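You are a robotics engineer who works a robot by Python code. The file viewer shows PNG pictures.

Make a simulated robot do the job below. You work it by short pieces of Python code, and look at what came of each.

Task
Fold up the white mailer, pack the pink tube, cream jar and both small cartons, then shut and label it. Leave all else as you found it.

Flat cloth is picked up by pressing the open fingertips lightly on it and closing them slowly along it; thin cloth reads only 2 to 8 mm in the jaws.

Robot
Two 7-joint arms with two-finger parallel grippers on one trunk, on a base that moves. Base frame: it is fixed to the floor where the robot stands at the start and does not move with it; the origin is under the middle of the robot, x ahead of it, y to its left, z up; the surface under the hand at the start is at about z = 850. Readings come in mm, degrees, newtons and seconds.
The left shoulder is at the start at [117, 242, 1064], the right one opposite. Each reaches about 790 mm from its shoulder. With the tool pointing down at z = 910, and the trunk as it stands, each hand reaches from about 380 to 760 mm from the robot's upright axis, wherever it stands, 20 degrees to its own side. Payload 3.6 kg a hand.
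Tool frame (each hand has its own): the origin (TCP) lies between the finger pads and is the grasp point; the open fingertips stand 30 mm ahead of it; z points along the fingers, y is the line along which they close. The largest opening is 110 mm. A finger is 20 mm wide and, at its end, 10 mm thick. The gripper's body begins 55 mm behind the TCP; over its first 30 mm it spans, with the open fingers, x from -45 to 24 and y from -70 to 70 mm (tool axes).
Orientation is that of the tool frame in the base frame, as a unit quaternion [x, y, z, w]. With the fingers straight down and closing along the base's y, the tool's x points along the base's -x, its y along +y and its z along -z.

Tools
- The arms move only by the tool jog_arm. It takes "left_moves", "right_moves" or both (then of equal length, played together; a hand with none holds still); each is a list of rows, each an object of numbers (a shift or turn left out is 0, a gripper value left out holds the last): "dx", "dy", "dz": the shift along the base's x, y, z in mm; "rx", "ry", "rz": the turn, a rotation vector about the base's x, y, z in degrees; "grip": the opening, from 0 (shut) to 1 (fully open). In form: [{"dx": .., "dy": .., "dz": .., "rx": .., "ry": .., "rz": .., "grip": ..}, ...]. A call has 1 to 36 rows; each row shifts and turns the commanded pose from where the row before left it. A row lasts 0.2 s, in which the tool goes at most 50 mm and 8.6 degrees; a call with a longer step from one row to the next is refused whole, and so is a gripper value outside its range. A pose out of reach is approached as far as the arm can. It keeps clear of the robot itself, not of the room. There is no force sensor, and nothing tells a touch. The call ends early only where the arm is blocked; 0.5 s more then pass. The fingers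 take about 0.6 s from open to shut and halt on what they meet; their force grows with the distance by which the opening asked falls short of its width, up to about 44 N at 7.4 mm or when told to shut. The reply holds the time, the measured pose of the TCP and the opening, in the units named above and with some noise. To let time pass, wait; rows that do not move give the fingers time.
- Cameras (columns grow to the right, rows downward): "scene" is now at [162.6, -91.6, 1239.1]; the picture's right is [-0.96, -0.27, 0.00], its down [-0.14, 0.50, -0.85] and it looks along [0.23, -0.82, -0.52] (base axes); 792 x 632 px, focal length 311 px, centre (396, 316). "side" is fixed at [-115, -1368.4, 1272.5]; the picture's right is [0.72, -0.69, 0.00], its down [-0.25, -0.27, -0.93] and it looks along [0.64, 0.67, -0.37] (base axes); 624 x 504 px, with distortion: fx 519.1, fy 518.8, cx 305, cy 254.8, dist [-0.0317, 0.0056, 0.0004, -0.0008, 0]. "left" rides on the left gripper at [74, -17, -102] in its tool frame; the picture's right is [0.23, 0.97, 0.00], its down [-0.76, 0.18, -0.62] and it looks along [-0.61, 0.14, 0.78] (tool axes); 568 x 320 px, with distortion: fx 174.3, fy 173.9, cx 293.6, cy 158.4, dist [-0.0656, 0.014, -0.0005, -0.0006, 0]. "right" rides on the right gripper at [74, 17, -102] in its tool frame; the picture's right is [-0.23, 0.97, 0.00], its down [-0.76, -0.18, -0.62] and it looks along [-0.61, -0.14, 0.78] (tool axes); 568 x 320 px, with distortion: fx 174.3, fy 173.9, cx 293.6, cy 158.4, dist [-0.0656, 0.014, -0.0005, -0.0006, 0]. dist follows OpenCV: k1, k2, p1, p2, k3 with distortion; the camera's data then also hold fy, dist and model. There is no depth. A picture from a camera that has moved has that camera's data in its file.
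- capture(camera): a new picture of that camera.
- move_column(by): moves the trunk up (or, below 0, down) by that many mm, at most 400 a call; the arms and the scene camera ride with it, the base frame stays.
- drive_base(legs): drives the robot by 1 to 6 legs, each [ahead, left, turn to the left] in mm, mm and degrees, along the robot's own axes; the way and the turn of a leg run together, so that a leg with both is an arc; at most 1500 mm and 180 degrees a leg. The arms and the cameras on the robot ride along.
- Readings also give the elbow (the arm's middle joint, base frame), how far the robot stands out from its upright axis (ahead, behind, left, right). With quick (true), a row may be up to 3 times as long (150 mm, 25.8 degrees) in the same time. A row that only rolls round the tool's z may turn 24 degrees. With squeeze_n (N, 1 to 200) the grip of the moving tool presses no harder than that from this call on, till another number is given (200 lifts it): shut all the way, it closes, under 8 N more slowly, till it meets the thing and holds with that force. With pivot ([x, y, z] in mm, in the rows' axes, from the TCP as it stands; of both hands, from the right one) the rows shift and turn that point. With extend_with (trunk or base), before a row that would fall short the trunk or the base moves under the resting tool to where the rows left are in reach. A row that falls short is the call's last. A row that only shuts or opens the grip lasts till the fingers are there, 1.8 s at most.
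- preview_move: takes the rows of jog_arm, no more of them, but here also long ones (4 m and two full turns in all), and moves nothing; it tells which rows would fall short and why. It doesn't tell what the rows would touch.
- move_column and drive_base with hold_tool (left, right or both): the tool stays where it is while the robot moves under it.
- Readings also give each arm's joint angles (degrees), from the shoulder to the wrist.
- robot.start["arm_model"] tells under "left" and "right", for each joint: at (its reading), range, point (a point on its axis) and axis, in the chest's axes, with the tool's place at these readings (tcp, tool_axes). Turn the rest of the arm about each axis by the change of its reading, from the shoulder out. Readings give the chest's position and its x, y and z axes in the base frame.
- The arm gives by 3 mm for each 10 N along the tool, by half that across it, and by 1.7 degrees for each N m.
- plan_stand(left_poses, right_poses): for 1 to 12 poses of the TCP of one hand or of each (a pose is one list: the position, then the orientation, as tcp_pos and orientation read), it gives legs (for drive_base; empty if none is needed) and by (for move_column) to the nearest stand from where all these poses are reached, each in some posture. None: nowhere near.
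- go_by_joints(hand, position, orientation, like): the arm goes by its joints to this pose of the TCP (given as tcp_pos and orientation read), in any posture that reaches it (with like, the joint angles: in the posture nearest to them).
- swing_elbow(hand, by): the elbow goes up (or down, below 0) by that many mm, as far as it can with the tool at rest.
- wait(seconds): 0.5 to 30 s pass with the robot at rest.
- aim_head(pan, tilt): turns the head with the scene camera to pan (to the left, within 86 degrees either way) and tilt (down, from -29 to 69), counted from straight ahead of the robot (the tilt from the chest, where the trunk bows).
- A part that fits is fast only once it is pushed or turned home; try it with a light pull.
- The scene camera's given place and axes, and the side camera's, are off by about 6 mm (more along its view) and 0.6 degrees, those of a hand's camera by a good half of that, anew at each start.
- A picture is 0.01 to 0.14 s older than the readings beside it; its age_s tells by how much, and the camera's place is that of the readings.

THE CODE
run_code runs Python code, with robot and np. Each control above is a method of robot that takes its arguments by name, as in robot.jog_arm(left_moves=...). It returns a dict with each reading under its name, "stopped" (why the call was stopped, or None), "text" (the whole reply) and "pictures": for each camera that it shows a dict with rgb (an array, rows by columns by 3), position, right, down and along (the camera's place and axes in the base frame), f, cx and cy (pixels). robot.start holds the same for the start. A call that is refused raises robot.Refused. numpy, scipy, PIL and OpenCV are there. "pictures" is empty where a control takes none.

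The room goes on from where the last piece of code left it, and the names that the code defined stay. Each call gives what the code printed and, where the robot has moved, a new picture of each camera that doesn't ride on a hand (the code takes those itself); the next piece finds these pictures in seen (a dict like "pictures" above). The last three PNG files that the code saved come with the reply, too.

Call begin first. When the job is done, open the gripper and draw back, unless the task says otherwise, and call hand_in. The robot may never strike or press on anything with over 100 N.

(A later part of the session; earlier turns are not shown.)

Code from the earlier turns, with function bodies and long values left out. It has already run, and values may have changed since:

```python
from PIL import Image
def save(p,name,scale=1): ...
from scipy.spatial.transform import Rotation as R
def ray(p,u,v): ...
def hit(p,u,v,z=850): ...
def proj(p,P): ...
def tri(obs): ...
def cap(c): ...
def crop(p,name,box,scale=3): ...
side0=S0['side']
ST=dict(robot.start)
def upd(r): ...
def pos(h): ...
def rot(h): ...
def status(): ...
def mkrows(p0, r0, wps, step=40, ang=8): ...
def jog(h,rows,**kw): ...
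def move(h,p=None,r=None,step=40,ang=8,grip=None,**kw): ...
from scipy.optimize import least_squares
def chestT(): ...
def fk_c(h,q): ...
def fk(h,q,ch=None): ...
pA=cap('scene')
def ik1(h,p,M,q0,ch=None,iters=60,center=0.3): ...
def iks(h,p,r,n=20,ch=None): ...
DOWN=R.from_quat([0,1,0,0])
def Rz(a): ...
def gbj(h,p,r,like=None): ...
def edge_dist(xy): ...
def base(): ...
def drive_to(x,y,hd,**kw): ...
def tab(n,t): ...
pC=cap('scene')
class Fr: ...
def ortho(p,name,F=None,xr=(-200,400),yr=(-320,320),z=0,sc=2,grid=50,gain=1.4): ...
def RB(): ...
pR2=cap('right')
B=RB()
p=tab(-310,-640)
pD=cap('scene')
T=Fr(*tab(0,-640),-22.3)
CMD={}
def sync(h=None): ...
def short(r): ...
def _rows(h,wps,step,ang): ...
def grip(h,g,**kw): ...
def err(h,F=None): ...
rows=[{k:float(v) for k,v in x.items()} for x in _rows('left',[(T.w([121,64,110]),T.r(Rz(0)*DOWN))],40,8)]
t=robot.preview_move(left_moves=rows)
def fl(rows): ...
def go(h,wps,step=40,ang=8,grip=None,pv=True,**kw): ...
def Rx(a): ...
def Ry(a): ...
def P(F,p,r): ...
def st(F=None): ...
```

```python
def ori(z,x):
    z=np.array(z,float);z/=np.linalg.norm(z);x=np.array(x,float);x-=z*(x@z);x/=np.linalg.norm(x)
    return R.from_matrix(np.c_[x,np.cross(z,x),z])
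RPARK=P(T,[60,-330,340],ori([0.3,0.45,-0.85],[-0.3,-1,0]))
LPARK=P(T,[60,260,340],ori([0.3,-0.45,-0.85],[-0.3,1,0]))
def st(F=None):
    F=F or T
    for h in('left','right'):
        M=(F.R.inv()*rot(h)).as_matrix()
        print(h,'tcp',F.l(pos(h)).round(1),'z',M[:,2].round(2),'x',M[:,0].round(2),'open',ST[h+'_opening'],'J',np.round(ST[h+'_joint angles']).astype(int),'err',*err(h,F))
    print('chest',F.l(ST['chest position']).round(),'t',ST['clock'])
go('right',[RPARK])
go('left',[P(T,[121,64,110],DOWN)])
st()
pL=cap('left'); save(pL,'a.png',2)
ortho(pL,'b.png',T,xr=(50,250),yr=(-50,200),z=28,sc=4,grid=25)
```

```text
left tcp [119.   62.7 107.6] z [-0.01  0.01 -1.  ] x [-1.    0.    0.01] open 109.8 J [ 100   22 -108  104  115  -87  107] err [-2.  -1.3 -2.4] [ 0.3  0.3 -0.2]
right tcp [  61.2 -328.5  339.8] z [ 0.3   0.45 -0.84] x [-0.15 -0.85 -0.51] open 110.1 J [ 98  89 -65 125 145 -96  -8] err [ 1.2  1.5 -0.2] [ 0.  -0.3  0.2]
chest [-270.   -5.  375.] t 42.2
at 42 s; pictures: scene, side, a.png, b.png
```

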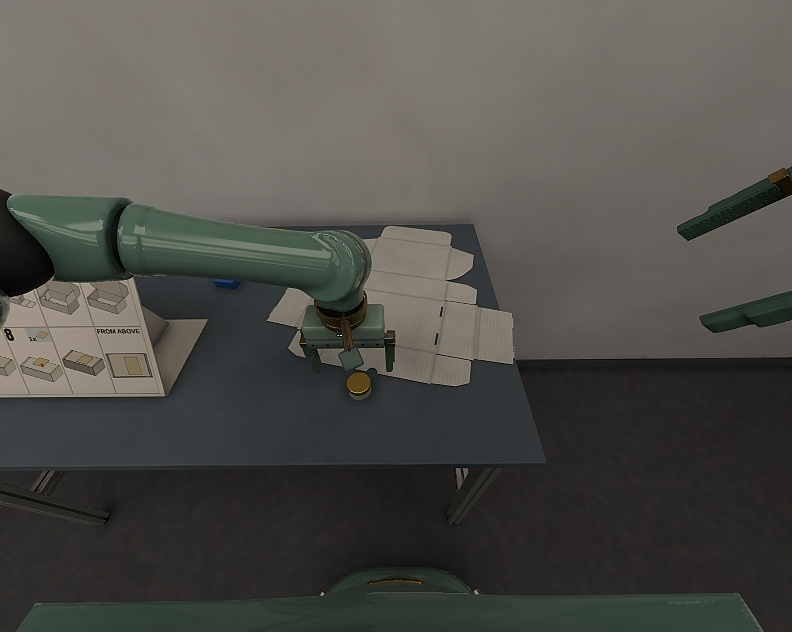

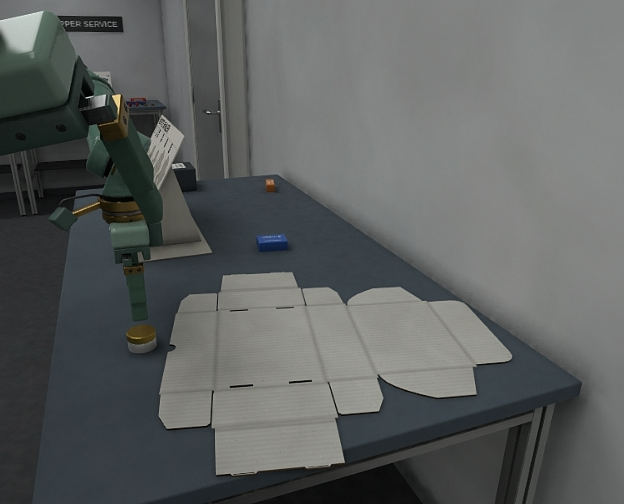

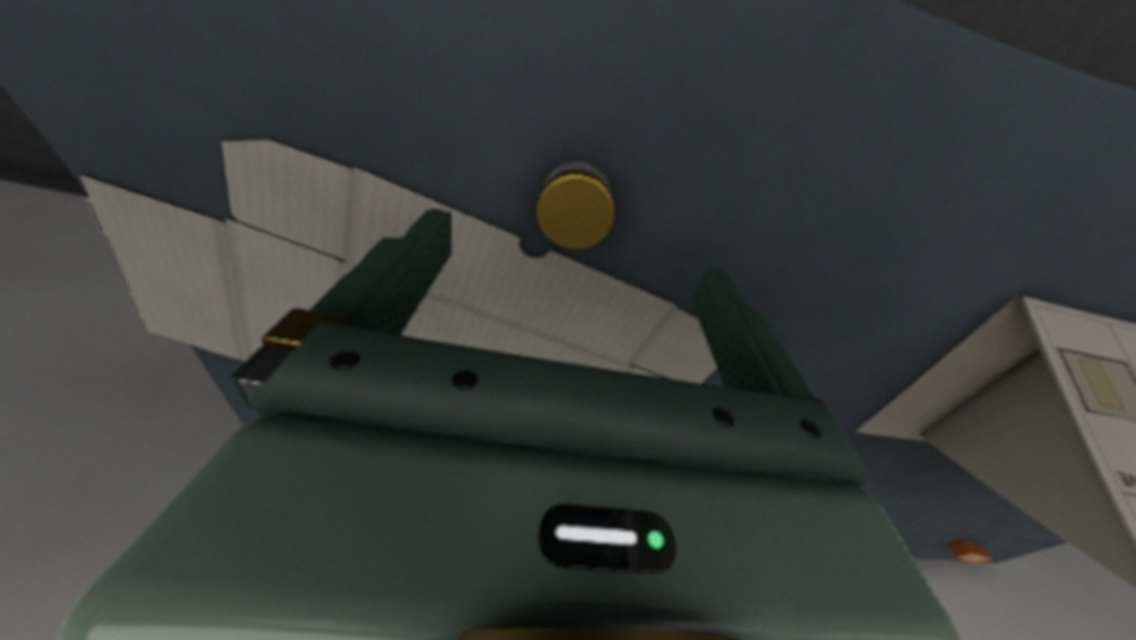

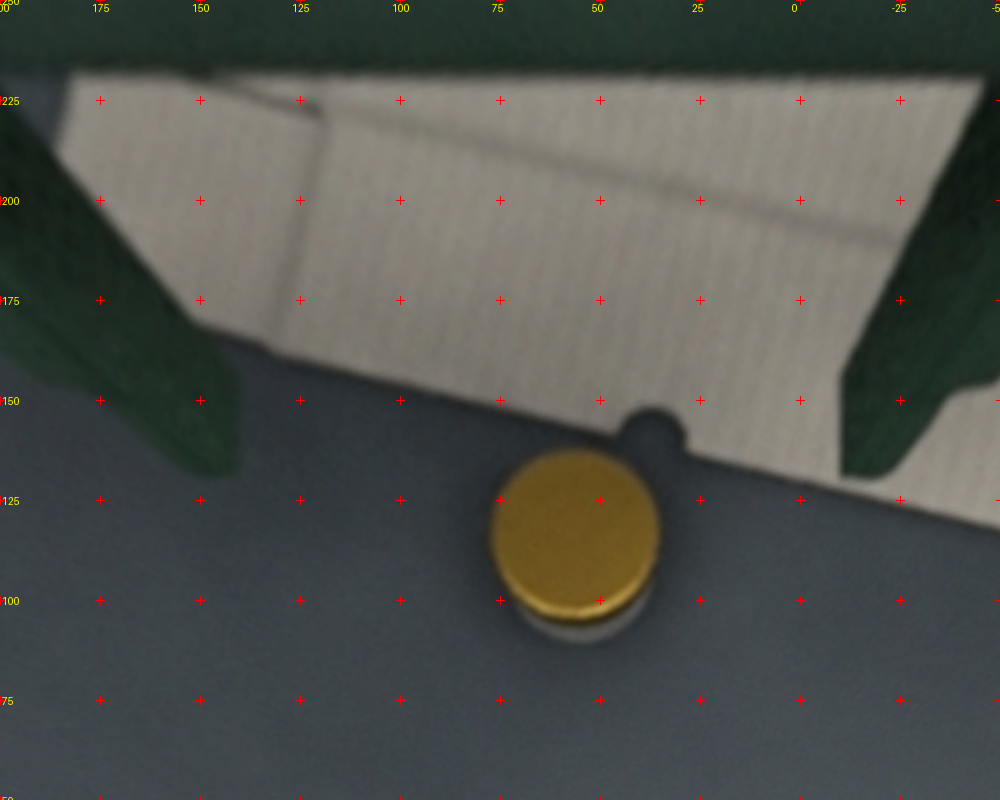

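```python
upd(robot.wait(seconds=1)); print(err('left'))
sync('left')
go('left',[P(T,[117,58,70],DOWN)],grip=0.7)
go('left',[P(T,[117,58,35],DOWN)],step=15)
print(err('left'))
print(grip('left',0,squeeze_n=15))
save(cap('left'),'a.png',2)
go('left',[P(T,[117,58,90],DOWN)],step=20)
print(ST['left_opening'])
go('left',[P(T,[45,250,90],DOWN),P(T,[45,590,90],DOWN)])
st()
```

```text
(array([-1.6, -1.6, -2.4]), array([ 0.2,  0.2, -0.2]))
(array([0.3, 0.1, 0.1]), array([-0.2, -0.2,  0.3]))
41.4
41.4
left tcp [ 44.3 590.6  92.4] z [-0. -0. -1.] x [-1.   -0.01  0.  ] open 41.4 J [  96   92 -107   89  116  -87   23] err [-0.7  0.6  2.4] [-0.2  0.1  0.4]
right tcp [  61.2 -329.1  339.6] z [ 0.3   0.45 -0.84] x [-0.15 -0.85 -0.51] open 110.1 J [ 98  89 -65 125 145 -96  -8] err [ 1.2  0.9 -0.4] [ 0.  -0.3  0.2]
chest [-270.   -5.  375.] t 52.8
at 53 s; pictures: scene, side, a.png
```

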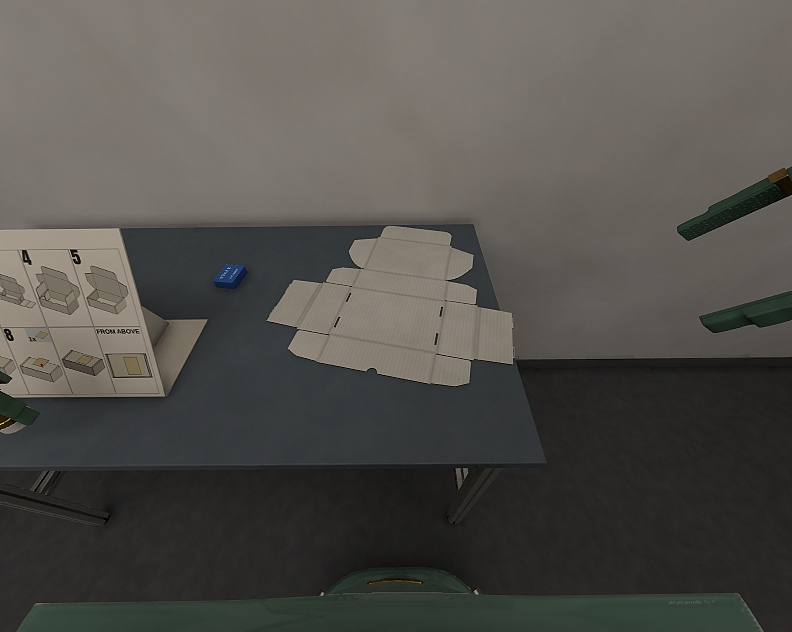

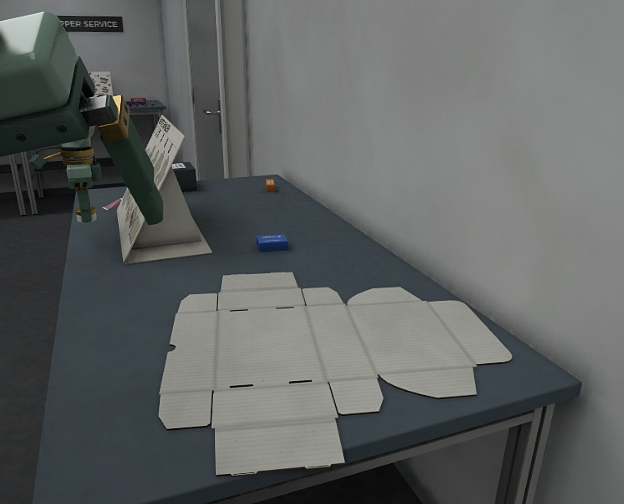

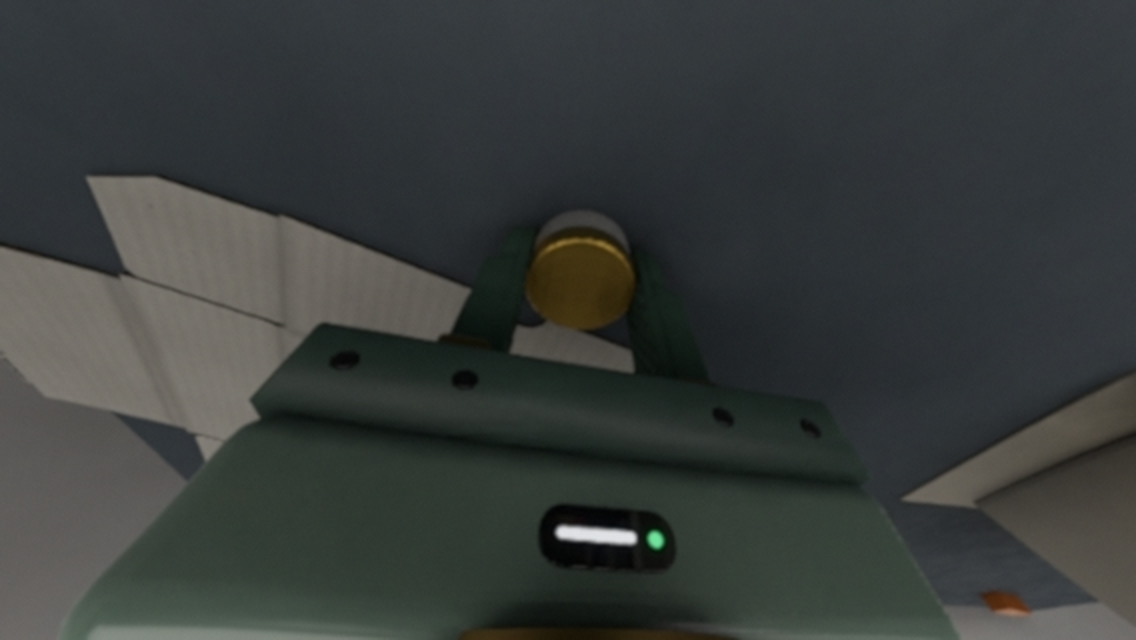

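```python
sync('left')
go('left',[P(T,[48,590,45],DOWN)],step=20); sync('left')
go('left',[P(T,[48,590,34.7],DOWN)],step=5); print(err('left'))
grip('left',0.7,squeeze_n=200)
go('left',[P(T,[48,590,110],DOWN)],step=25)
go('left',[P(T,[45,250,150],DOWN)],grip=1)
CAL={'left':[],'right':[],'scene':[],'side':[]}
def calshot(h,p,r):
    go(h,[P(T,p,r)]); upd(robot.wait(seconds=0.5)); im=cap(h); CAL[h].append((im,pos(h),rot(h))); sync(h); return im
ims=[]
for p,r in[([230,60,170],DOWN),([200,30,120],Rz(-40)*Ry(-15)*DOWN),([270,90,120],Rz(-100)*DOWN),([250,120,90],Rz(-100)*Ry(-25)*DOWN),([220,10,80],Rz(-13)*Ry(-25)*DOWN)]:
    try: ims.append(calshot('left',p,r)['rgb'])
    except RuntimeError as e: print(e)
go('left',[LPARK])
Image.fromarray(np.vstack(ims)).save('a.png'); st()
```

```text
(array([ 0.1, -0.5,  0.3]), array([-0.3,  0.2, -0.2]))
left tcp [ 60.  258.1 338.2] z [ 0.29 -0.46 -0.84] x [-0.15  0.85 -0.51] open 110.2 J [ 94  81 -59 131 140 -94   6] err [-0.  -1.9 -1.8] [-0.5  0.2 -0.3]
right tcp [  61.7 -329.6  339.5] z [ 0.3   0.45 -0.84] x [-0.15 -0.85 -0.51] open 110.1 J [ 98  89 -65 125 145 -96  -8] err [ 1.7  0.4 -0.5] [ 0.  -0.3  0.2]
chest [-270.   -4.  375.] t 73.9
at 74 s; pictures: scene, side, a.png
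```

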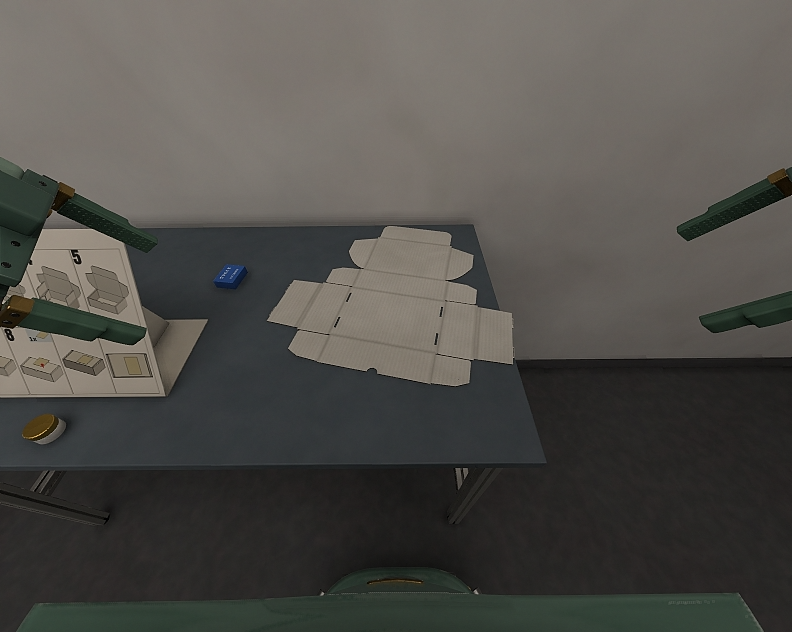

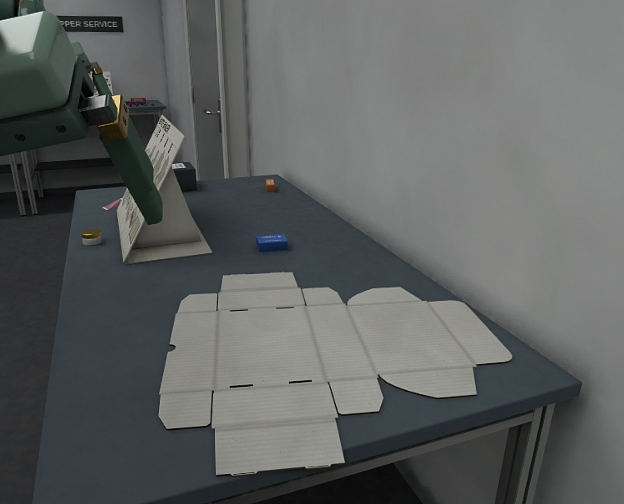

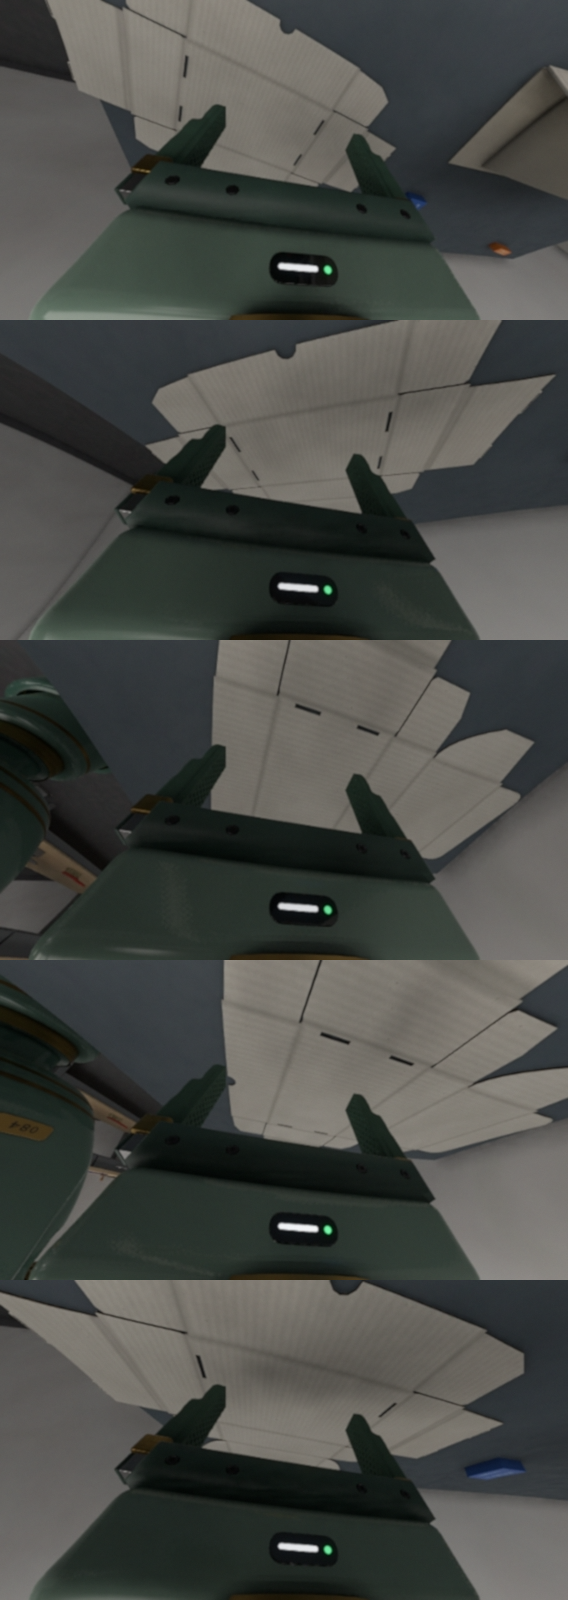

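```python
ims=[]
for p,r in[([220,-40,170],DOWN),([200,-30,120],Rz(30)*Ry(-15)*DOWN),([260,-60,120],Rz(80)*DOWN),([230,-110,90],Rz(80)*Ry(-25)*DOWN),([220,10,80],Rz(-13)*Ry(-25)*DOWN)]:
    try: ims.append(calshot('right',p,r)['rgb'])
    except RuntimeError as e: print(e)
go('right',[RPARK])
CAL['scene']=[(cap('scene'),None,None)]
CAL['side']=[(side0,None,None)]
Image.fromarray(np.vstack(ims)).save('a.png'); st()
```

```text
left tcp [ 60.6 257.7 340.7] z [ 0.29 -0.46 -0.84] x [-0.16  0.84 -0.51] open 110.2 J [ 94  81 -59 131 140 -94   6] err [ 0.6 -2.3  0.7] [-0.6  0.2 -0.2]
right tcp [  61.1 -328.9  340.6] z [ 0.3   0.44 -0.84] x [-0.16 -0.85 -0.5 ] open 110.1 J [ 88  89 -54 125 145 -97  -7] err [1.1 1.1 0.6] [-0.2 -0.3 -0.1]
chest [-269.   -3.  375.] t 89.7
at 90 s; pictures: scene, side, a.png
```

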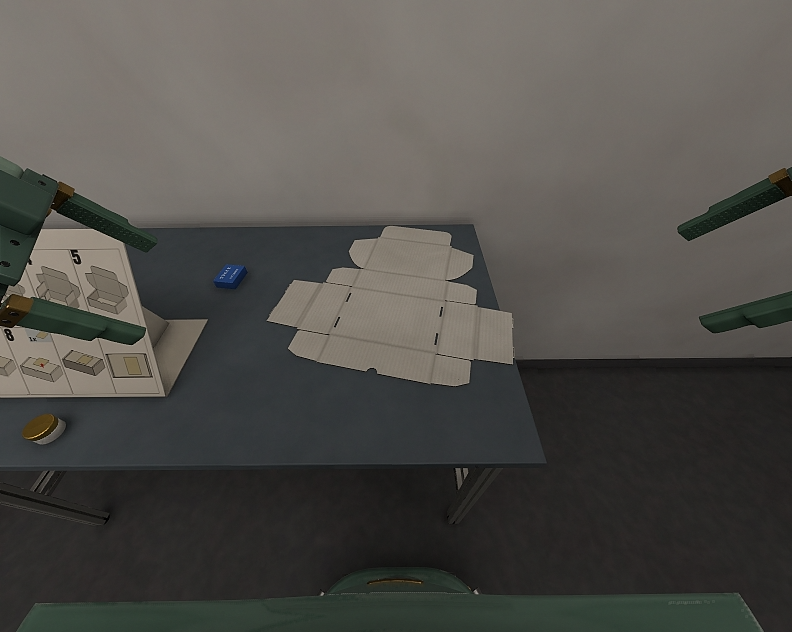

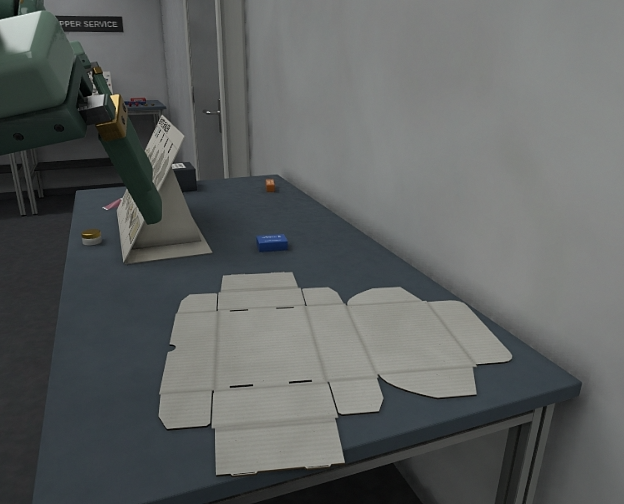

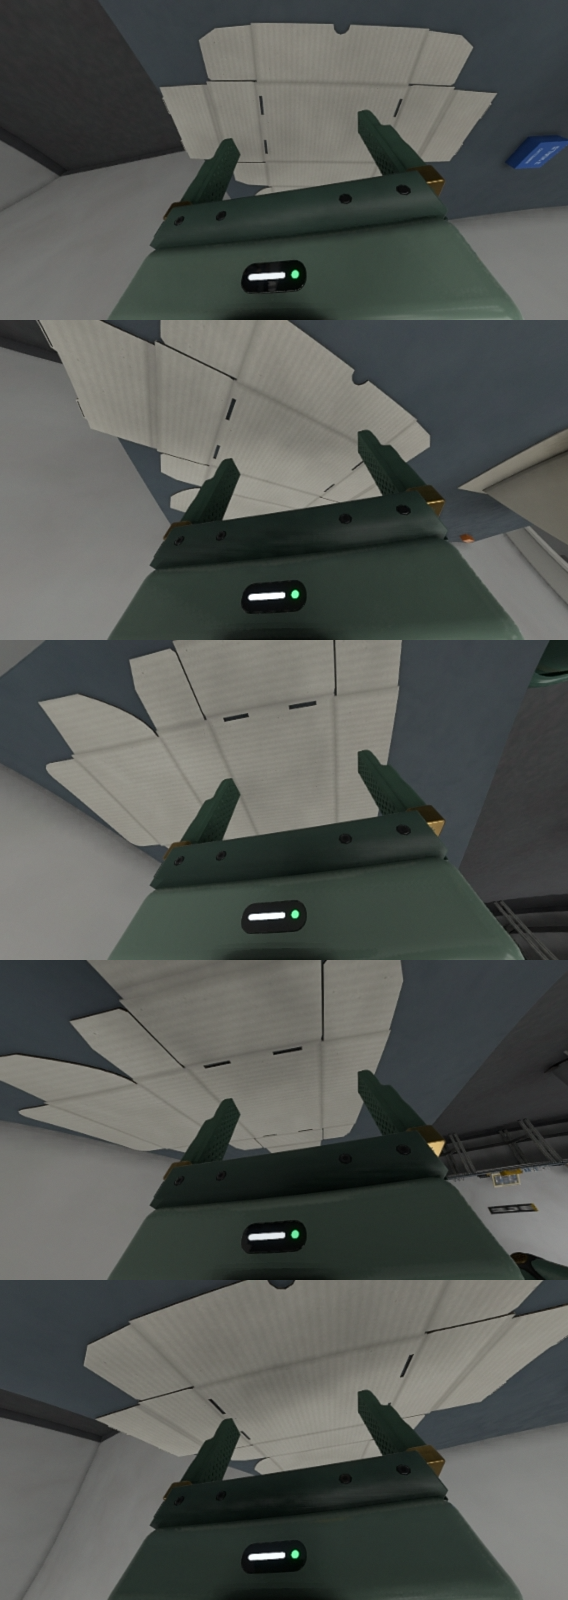

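```python
from scipy.ndimage import map_coordinates, gaussian_filter, binary_dilation
COR={c:np.zeros(6) for c in('left','right','scene','side')}
def corr(p,x):
    M=np.c_[p['right'],p['down'],p['along']]; M=R.from_matrix(M).as_matrix()
    q=dict(p); q['position']=p['position']+M@x[:3]; M2=M@R.from_rotvec(x[3:],degrees=True).as_matrix()
    q['right'],q['down'],q['along']=M2.T; return q
def projf(p,Pw):
    Pc=np.atleast_2d(Pw)-p['position']; z=Pc@p['along']; x=Pc@p['right']/z; y=Pc@p['down']/z
    d=p.get('dist',np.zeros(5)); r2=x*x+y*y; k=1+d[0]*r2+d[1]*r2*r2
    return np.c_[p['f']*(x*k+2*d[2]*x*y+d[3]*(r2+2*x*x))+p['cx'],p.get('fy',p['f'])*(y*k+d[2]*(r2+2*y*y)+2*d[3]*x*y)+p['cy']]
# half outline segments (Y>0), outward normal to the right of direction
SEG=[((-148,18),(-148,108)),((-146.5,120),(-143.5,156)),((-141,166),(-132,183)),((-126,187),(-88,187)),((-72.5,200),(-70.3,260)),((-18,267),(18,267)),((-67,267),(-58,267)),((58,267),(67,267)),((70.3,260),(72.5,200)),((88,187),(126,187)),((132,183),(141,166)),((216,170),(262,170)),((270,163),(287,114)),((302,101),(342,101)),((362,80),(362,5))]
SEGG=[0,1,2,3,4,5,5,5,4,3,2,6,7,8,9]
pts=[];nrm=[];gid=[]
for (a,b),g in zip(SEG,SEGG):
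    a=np.array(a,float);b=np.array(b,float);L=np.linalg.norm(b-a);d=(b-a)/L;n=np.array([-d[1],d[0]])
    for t in np.linspace(0,1,max(2,int(L/10))):
        for s in(1,-1):
            pts.append((a+t*(b-a))*[1,s]);nrm.append(n*[1,s]);gid.append(g)
pts=np.array(pts);nrm=np.array(nrm);gid=np.array(gid)
SL=np.array([[40,110.5],[-40,110.5],[40,-110.5],[-40,-110.5]])
def gmask(rgb):
    a=gaussian_filter(rgb.astype(float),(1,1,0)); m=(a[...,1]>a[...,0]*1.15+1)&(a[...,1]>a[...,2]*1.03)
    return binary_dilation(m,iterations=4)
def z3(a,z=1.5): return np.c_[a,np.full(len(a),z)]
def findedges(p,F,off,rng=6,idx=None):
    g=gaussian_filter(p['rgb'].astype(float)[...,0],0.6); m=gmask(p['rgb']); H,Wd=g.shape
    q=pts+nrm*off[gid][:,None]; out=[]
    tng=np.c_[-nrm[:,1],nrm[:,0]]
    uv=projf(p,F.w(z3(q))); un=projf(p,F.w(z3(q+nrm)))-uv; ut=projf(p,F.w(z3(q+tng)))-uv
    front=(F.w(z3(q))-p['position'])@p['along']>20
    for i in range(len(q)):
        if not front[i] or not(8<uv[i,0]<Wd-8 and 8<uv[i,1]<H-8) or m[int(uv[i,1]),int(uv[i,0])]: continue
        n=np.array([-ut[i,1],ut[i,0]]);n/=np.linalg.norm(n)
        if n@un[i]<0:n=-n
        if n@un[i]<0.2: continue
        s=np.arange(-rng,rng+.01,0.25); L=uv[i]+s[:,None]*n
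        v=map_coordinates(g,[L[:,1],L[:,0]],order=1,mode='nearest'); dv=-np.gradient(v,0.25); dv=gaussian_filter(dv,2); k=dv.argmax()
        if dv[k]<12 or k in(0,len(s)-1) or m[int(np.clip(L[k,1],0,H-1)),int(np.clip(L[k,0],0,Wd-1))]: continue
        out.append((i,L[k],n))
    return out
def findslots(p,F,sl=SL,rad=9):
    out=[]; m=gmask(p['rgb']); H,Wd=m.shape
    for i,s in enumerate(sl):
        X,Y=np.meshgrid(np.arange(-26,26.1,.5),np.arange(-rad,rad+.1,.5))
        uv=projf(p,F.w(z3(np.c_[X.ravel()+s[0],Y.ravel()+s[1]])))
        if uv.min()<1 or uv[:,0].max()>Wd-2 or uv[:,1].max()>H-2 or m[uv[:,1].astype(int),uv[:,0].astype(int)].mean()>0.15: continue
        v=map_coordinates(p['rgb'][...,0].astype(float),[uv[:,1],uv[:,0]],order=1); med=np.median(v)
        if v.min()>0.55*med: continue
        w=np.clip(0.7*med-v,0,None); c=np.array([w@X.ravel(),w@Y.ravel()])/w.sum()+s
        out.append((i,projf(p,F.w(z3(c[None])))[0]))
    return out
cams=['left','right','scene','side']
x=np.zeros(3+24+10+2); x[:3]=[324,-819,-36]
def unpack(x): return Fr(*x[:3]),{c:x[3+6*i:9+6*i] for i,c in enumerate(cams)},x[27:37],SL+np.sign(SL)*x[37:39]
for it,rng in enumerate([9,6,3,2.5]):
    F,C,off,sl=unpack(x); obs=[]
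    for c in cams:
        for p,_,_ in CAL[c]:
            q=corr(p,C[c]); obs.append((c,p,findedges(q,F,off,rng),findslots(q,F,sl,12 if it==0 else 8)))
    def res(x):
        F,C,off,sl=unpack(x); rr=[]
        for c,p,E,S in obs:
            q=corr(p,C[c])
            if E:
                i=np.array([e[0] for e in E]); uv=projf(q,F.w(z3(pts[i]+nrm[i]*off[gid[i]][:,None])))
                rr.append(((uv-np.array([e[1] for e in E]))*np.array([e[2] for e in E])).sum(1))
            for i,u in S: rr.append(2*(projf(q,F.w(z3(sl[i:i+1])))[0]-u))
        for c in cams: rr.append(C[c]/np.array([3,3,3,.35,.35,.35])*(2 if c in('left','right') else 1))
        rr.append(off/4); return np.concatenate(rr)
    s=least_squares(res,x,loss='soft_l1',f_scale=1.0); x=s.x
    print(it,[(len(o[2]),len(o[3])) for o in obs],np.sqrt(np.mean(s.fun**2)).round(2),np.median(np.abs(s.fun)).round(2))
F,C,off,sl=unpack(x); print(x[:3],{c:v.round(2) for c,v in C.items()},off.round(1),sl[0])
COR=C; OFF=off; SLf=sl; W=F
print(T.l(W.o),W.a-T.a)
```

```text
0 [(44, 4), (59, 4), (43, 2), (30, 2), (48, 2), (68, 3), (44, 3), (46, 2), (39, 3), (48, 2), (103, 4), (115, 4)] 1.3 0.24
1 [(45, 4), (59, 4), (45, 2), (34, 2), (47, 2), (68, 3), (45, 3), (47, 2), (42, 3), (49, 2), (103, 4), (115, 4)] 0.79 0.24
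2 [(45, 4), (58, 3), (45, 2), (34, 2), (47, 2), (68, 3), (45, 3), (47, 2), (43, 3), (50, 2), (103, 4), (115, 4)] 0.8 0.25
3 [(45, 4), (58, 3), (45, 2), (34, 2), (47, 2), (68, 3), (45, 3), (46, 2), (43, 3), (50, 2), (103, 4), (115, 4)] 0.8 0.25
[ 320.92932606 -819.32289425  -36.26412344] {'left': array([ 4.34,  1.47, -1.89, -0.15, -0.31,  0.18]), 'right': array([ 1.65, -2.69, -4.26, -0.19, -0.4 ,  0.06]), 'scene': array([ 2.98,  2.02, -4.76, -0.08,  0.27,  1.13]), 'side': array([-5.25,  0.63, -6.26,  0.03,  0.26, -0.07])} [ 0.9  0.3  0.7 -0.2  1.   1.2  0.9  1.8  1.5  3.1] [ 40.41699556 111.61793662]
[299.21813148   3.3924944    0.        ] -13.964123436469375
at 90 s; pictures: none, as the robot has not moved
```

```python
def cap(c): return corr(robot.capture(camera=c)['pictures'][c],COR[c])
def meas(h,n=3):
    ps=[]
    for i in range(n):
        r=upd(robot.jog_arm(**{h+'_moves':[{'dx':0.0}]})); ps.append(pos(h))
    return np.mean(ps,0)
def settle(h,p,r=None):
    """in free air: make the measured pose the wanted one"""
    sync(h); go(h,[(p,r or CMD[h][1])],pv=False)
go('right',[P(W,[-40,0,110],DOWN)]); 
go('right',[P(W,[-40,0,45],DOWN)]); settle('right',*P(W,[-40,0,38],DOWN)); print(err('right'))
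for z in(36,35,34,33,32,31,30,29):
    go('right',[P(W,[-40,0,z],DOWN)],pv=False); print(z,W.l(pos('right')).round(1),err('right',W))
for i in range(3): print(W.l(meas('right',1)).round(1))
```

```text
(array([0.7, 1.7, 1.4]), array([ 0.3, -0.3,  0.3]))
36 [-39.1  -1.2  37.3] (array([ 0.9, -1.2,  1.3]), array([ 0.3, -0.1,  0.2]))
35 [-38.4   1.   36. ] (array([1.6, 1. , 1. ]), array([ 0.3, -0.3,  0.3]))
34 [-38.2  -0.2  34.4] (array([ 1.8, -0.2,  0.4]), array([ 0.3, -0.1,  0.3]))
33 [-38.2  -1.   33. ] (array([ 1.8, -1. ,  0. ]), array([ 0.3, -0.3,  0.3]))
32 [-38.7  -0.4  32.6] (array([ 1.3, -0.4,  0.6]), array([ 0.3, -0.1,  0.3]))
31 [-39.1  -0.1  32.5] (array([ 0.9, -0.1,  1.5]), array([ 0.2, -0.2,  0.3]))
30 [-38.4   0.7  33. ] (array([1.6, 0.7, 3. ]), array([-0. , -0.3,  0.2]))
29 [-38.4   0.7  33. ] (array([1.6, 0.7, 4. ]), array([-0. , -0.4,  0.2]))
[-38.4   0.7  33. ]
[-38.4   0.7  33. ]
[-38.4   0.7  33. ]
at 100 s; pictures: scene, side
```

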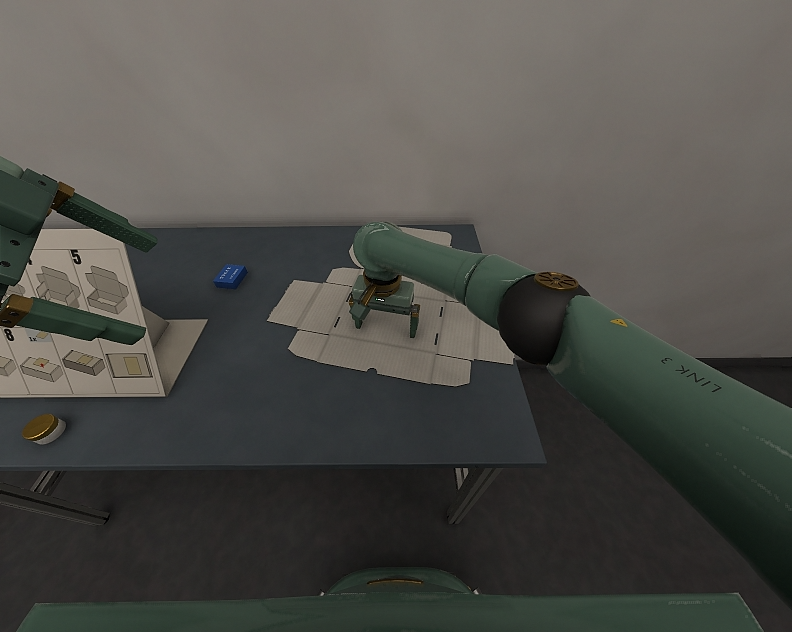

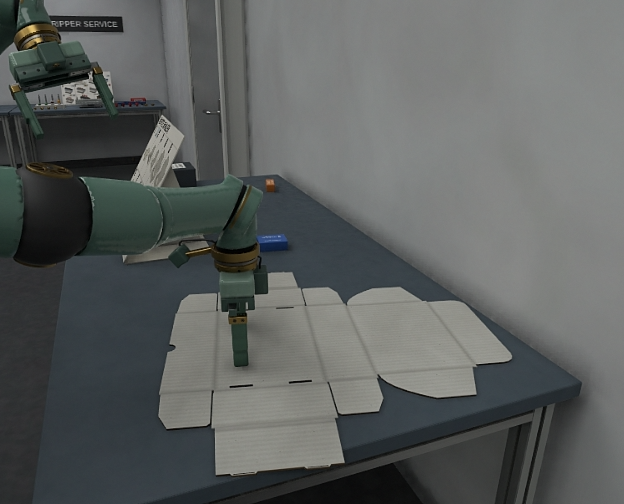

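```python
def FT(x,y,a): p=T.w([x,y,0]); return Fr(p[0],p[1],T.a+a)
W1=FT(230,0,-7)
go('right',[P(W1,[-40,0,29.5],DOWN)],step=10,ang=1.5); print(err('right'))
ortho(cap('side'),'a.png',W1,z=2,sc=1.5)
```

```text
(array([ 0.8, -0.1,  3.1]), array([-0.1, -0.1, -0.4]))
at 102 s; pictures: scene, side, a.png
```

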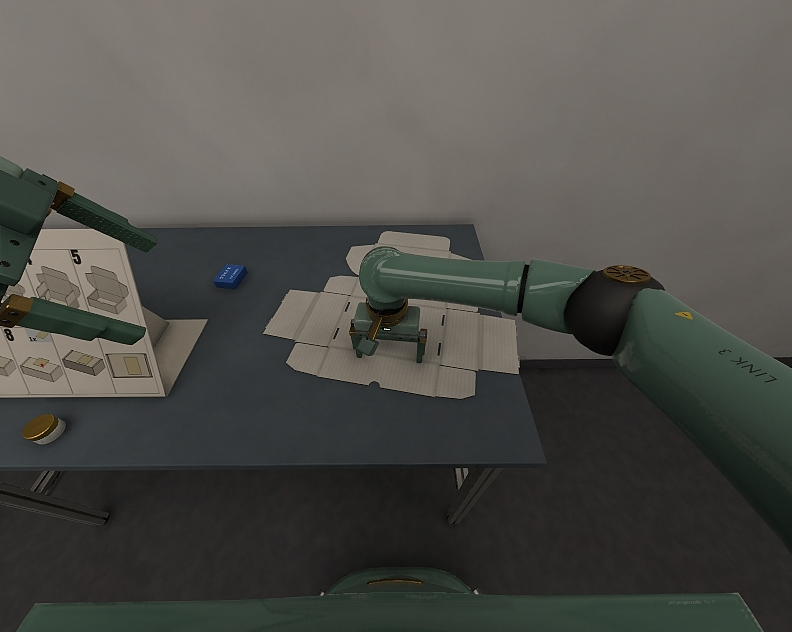

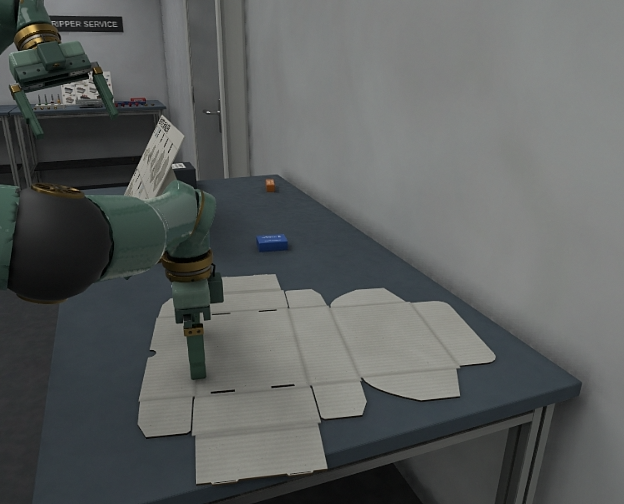

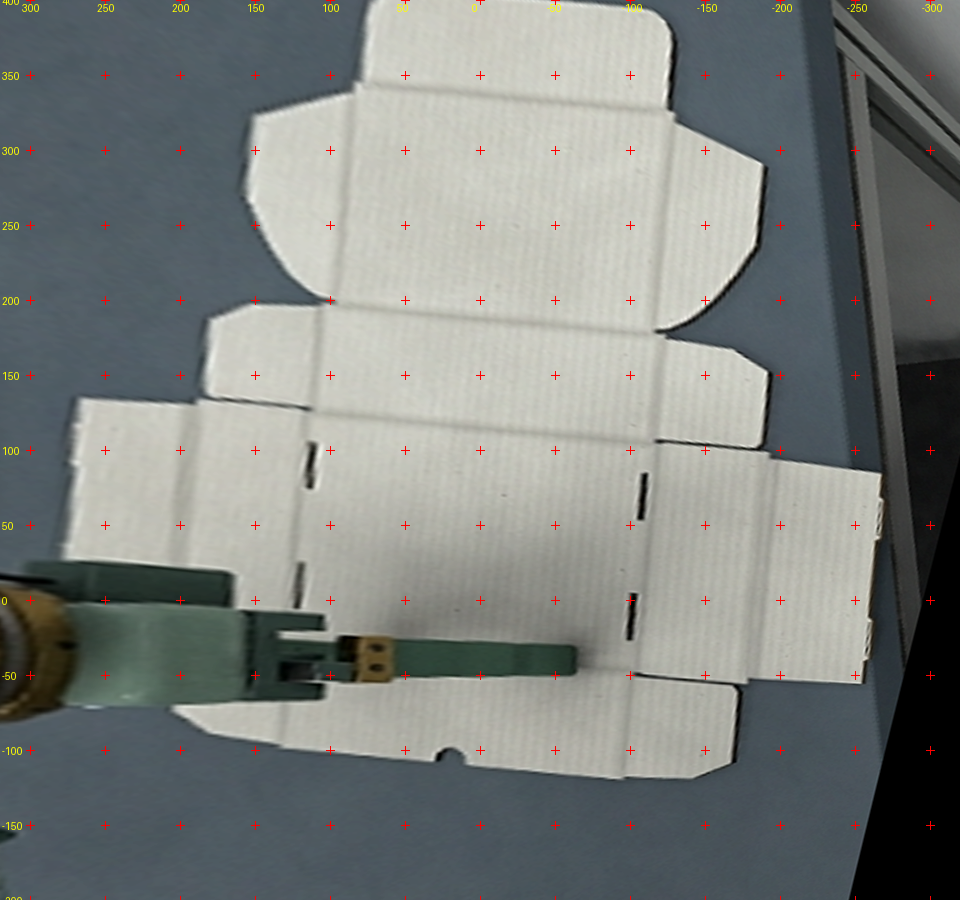

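```python
for i in range(6):
    upd(robot.jog_arm(right_moves=[{'dz':1.0}])); print(W1.l(pos('right')).round(1))
sync('right')
```

```text
[-39.1   0.1  32.6]
[-39.3   0.1  32.6]
[-39.6   0.3  32.7]
[-40.1  -0.6  34.9]
[-40.7   1.1  36. ]
[-40.4   1.2  36.4]
at 105 s; pictures: scene, side
```

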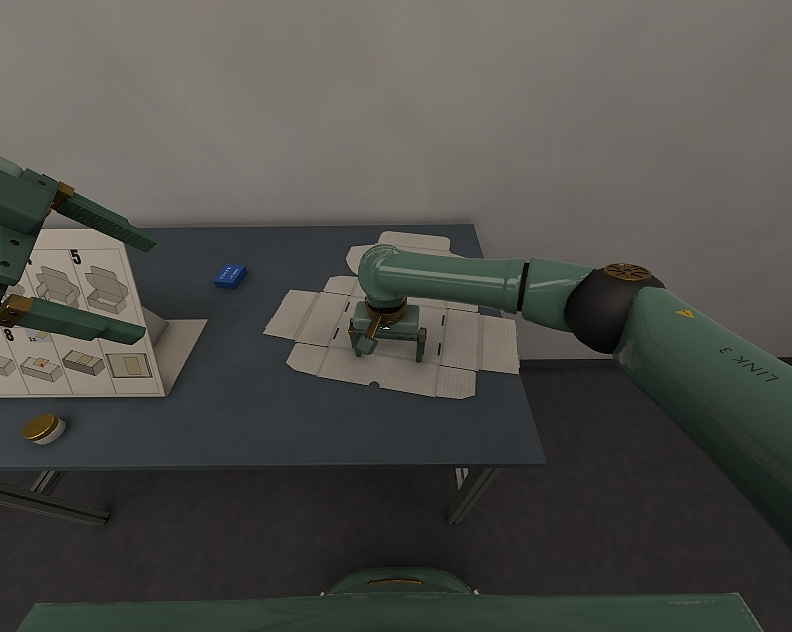

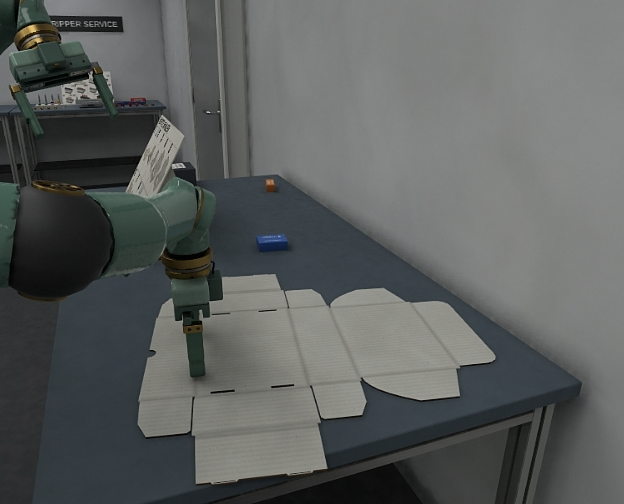

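```python
def fitblank(F0,ims,use=None,verbose=True):
    x=np.array([F0.o[0],F0.o[1],F0.a])
    for rng in(14,8,4,2.5):
        F=Fr(*x); obs=[(p,[e for e in findedges(p,F,OFF,rng) if use is None or use(pts[e[0]])],findslots(p,F,SLf,12 if rng>5 else 7)) for p in ims]
        def res(x):
            F=Fr(*x); rr=[]
            for q,E,S in obs:
                if E:
                    i=np.array([e[0] for e in E]); uv=projf(q,F.w(z3(pts[i]+nrm[i]*OFF[gid[i]][:,None])))
                    rr.append(((uv-np.array([e[1] for e in E]))*np.array([e[2] for e in E])).sum(1))
                for i,u in S: rr.append(2*(projf(q,F.w(z3(SLf[i:i+1])))[0]-u))
            return np.concatenate(rr)
        s=least_squares(res,x,loss='soft_l1',f_scale=1.0); x=s.x
    F=Fr(*x)
    if verbose: print('blank at T',T.l(F.o)[:2].round(1),round(F.a-T.a,2),[(len(o[1]),len(o[2])) for o in obs],'med',np.median(np.abs(s.fun)).round(2))
    return F
W=fitblank(FT(270,2,-11.5),[cap('side'),cap('scene')])
go('right',[P(W,[-10,0,45],DOWN),P(W,[30,0,45],DOWN)]); settle('right',*P(W,[30,0,37],DOWN))
go('right',[P(W,[30,0,26.5],DOWN)],step=4); print(err('right'))
x0,y0=T.l(W.o)[:2]; W1=FT(x0-40,y0,W.a-T.a)
go('right',[P(W1,[30,0,26.5],DOWN)],step=5,ang=1.5); print(err('right'))
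ortho(cap('side'),'a.png',W1,z=2,sc=1.5)
```

```text
blank at T [269.9   2.1] -12.37 [(105, 3), (97, 4)] med 0.0
PREVIEW: right hand would fall short: row 3 (row 3: the arm is stretched; short by 14.0 mm and 0.0 degrees; the last pose is in reach with the trunk moved by -150.0 mm; with extend_with the robot looks for a place from which the rows are in reach)
Traceback (most recent call last):
  File "code24", line 19, in <module>
    go('right',[P(W,[-10,0,45],DOWN),P(W,[30,0,45],DOWN)]); settle('right',*P(W,[30,0,37],DOWN))
    ~~^^^^^^^^^^^^^^^^^^^^^^^^^^^^^^^^^^^^^^^^^^^^^^^^^^^^
  File "code15", line 12, in go
    raise RuntimeError('preview')
RuntimeError: preview
at 105 s; pictures: scene, side
```

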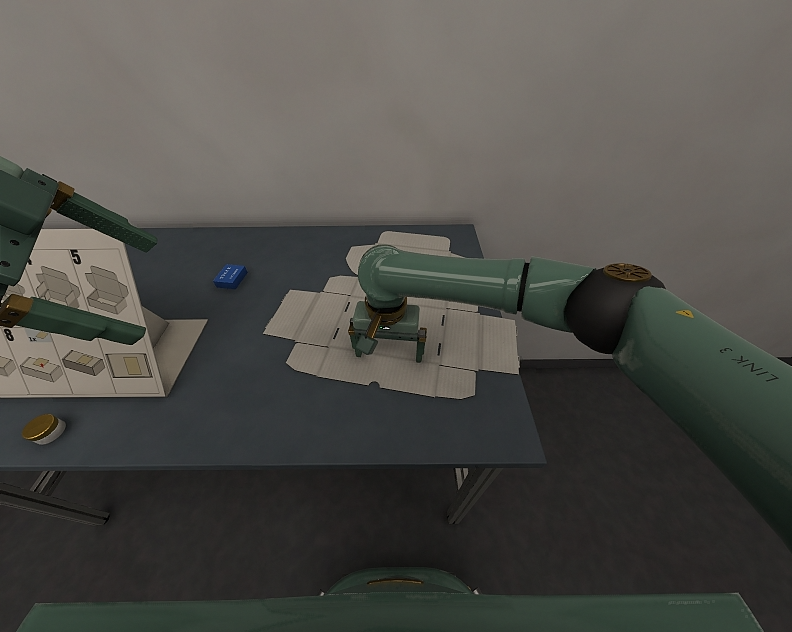

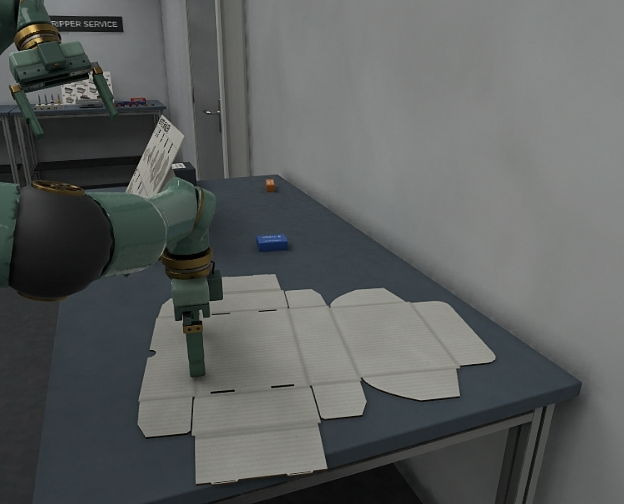

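```python
go('right',[P(W,[-60,0,45],DOWN),P(W,[-15,0,45],DOWN)]); settle('right',*P(W,[-15,0,37],DOWN))
go('right',[P(W,[-15,0,26.5],DOWN)],step=4); print(err('right'))
x0,y0=T.l(W.o)[:2]; W1=FT(x0-40,y0,W.a-T.a)
go('right',[P(W1,[-15,0,26.5],DOWN)],step=5,ang=1.5); print(err('right'))
ortho(cap('side'),'a.png',W1,z=2,sc=1.5)
```

```text
(array([ 0.3, -0.9,  6.1]), array([-0.1, -0.4,  0.2]))
(array([2.5, 1. , 6.7]), array([-0.2, -0.8,  0.1]))
at 109 s; pictures: scene, side, a.png
```

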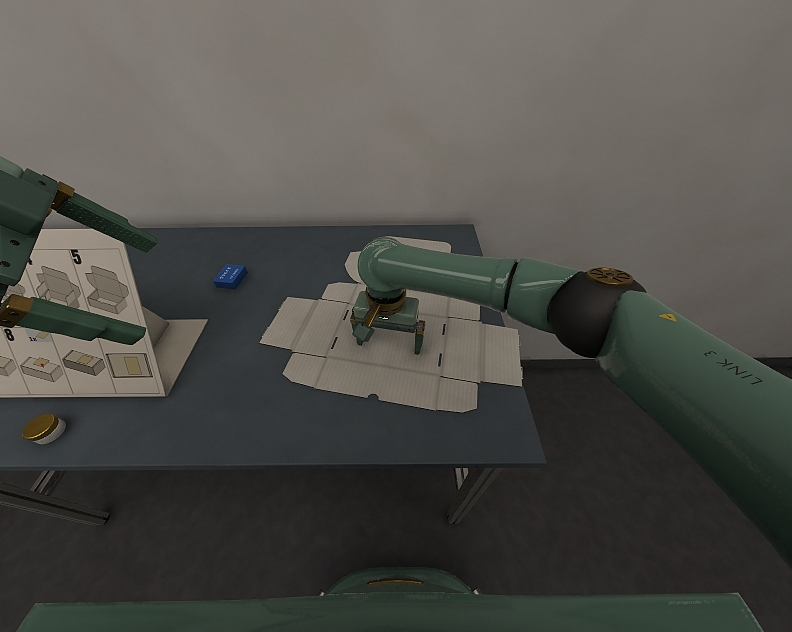

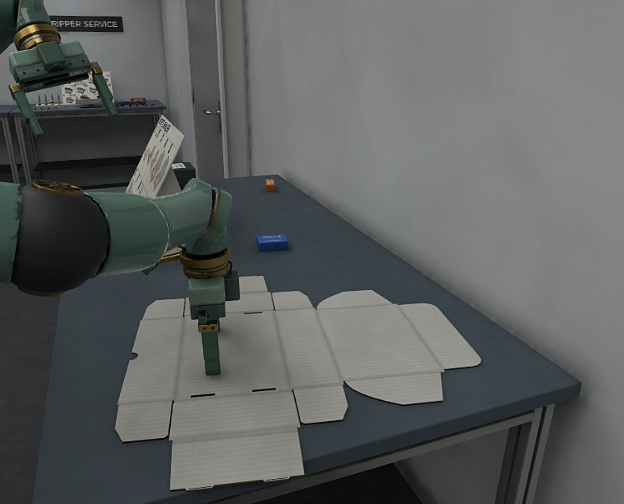

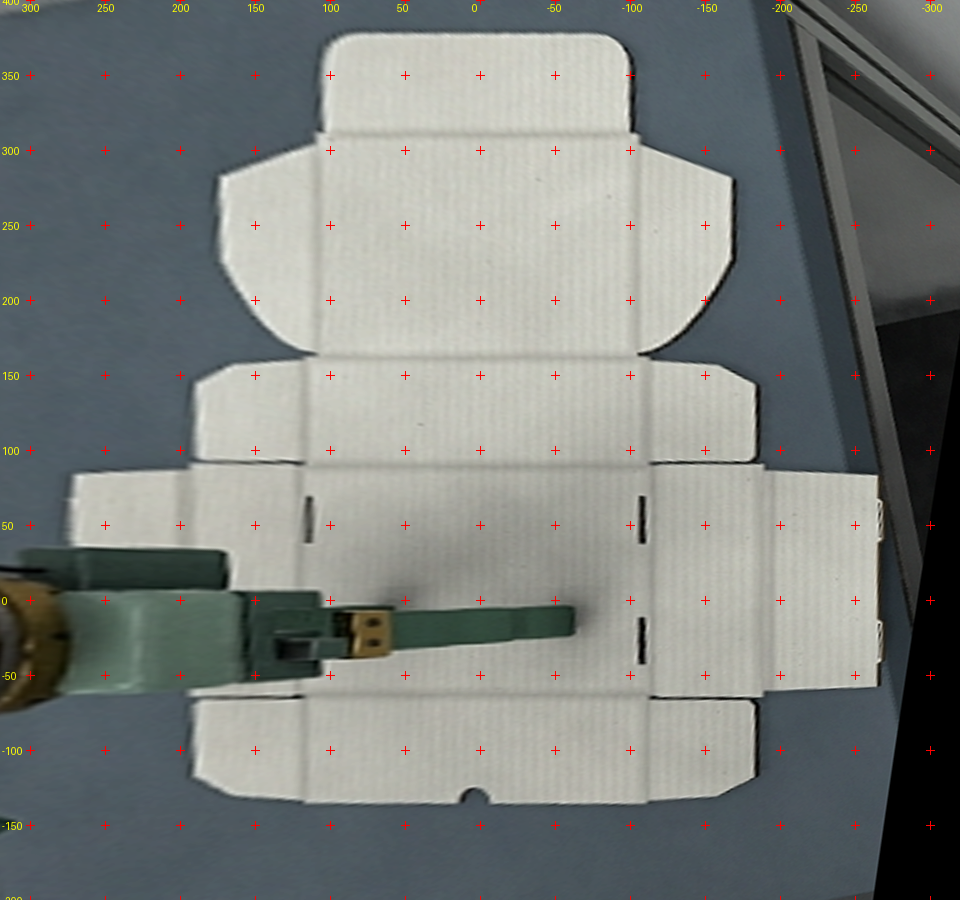

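```python
def lift(h,d=12): 
    p,r=CMD[h]; go(h,[(p+[0,0,d],r)],step=8,pv=False); sync(h)
lift('right',16)
W=fitblank(FT(243,2,-12.4),[cap('side'),cap('scene')])
def slide(h,W,tgt,at=(20,0),gain=1.3,rg=1.8,pre=5):
    x0,y0=T.l(W.o)[:2]; a0=W.a-T.a; d=np.array(tgt)-[x0,y0,a0]
    n=np.linalg.norm(d[:2]); k=min(1,45/max(n,1e-3)); d[:2]*=k
    da=np.clip(d[2]*rg,-18,18)
    go(h,[P(W,[*at,45],Rz(-da/3)*DOWN)]); settle(h,*P(W,[*at,37],Rz(-da/3)*DOWN))
    go(h,[P(W,[*at,32.7-pre],Rz(-da/3)*DOWN)],step=4)
    W1=FT(x0+d[0]*gain,y0+d[1]*gain,a0+da)
    go(h,[P(W1,[*at,32.7-pre],Rz(-da/3)*DOWN)],step=5,ang=2)
    lift(h,16)
    g=FT(x0+d[0]*0.9,y0+d[1]*0.9,a0+da*0.5)
    return g
g=slide('right',W,[160,-5,0]); W=fitblank(g,[cap('side'),cap('scene')])
ortho(cap('side'),'a.png',W,z=2,sc=1.2)
```

```text
blank at T [242.5   3.5] -12.45 [(109, 3), (95, 4)] med 0.01
blank at T [212.5   2.4] -9.43 [(116, 3), (89, 4)] med 0.12
at 116 s; pictures: scene, side, a.png
```

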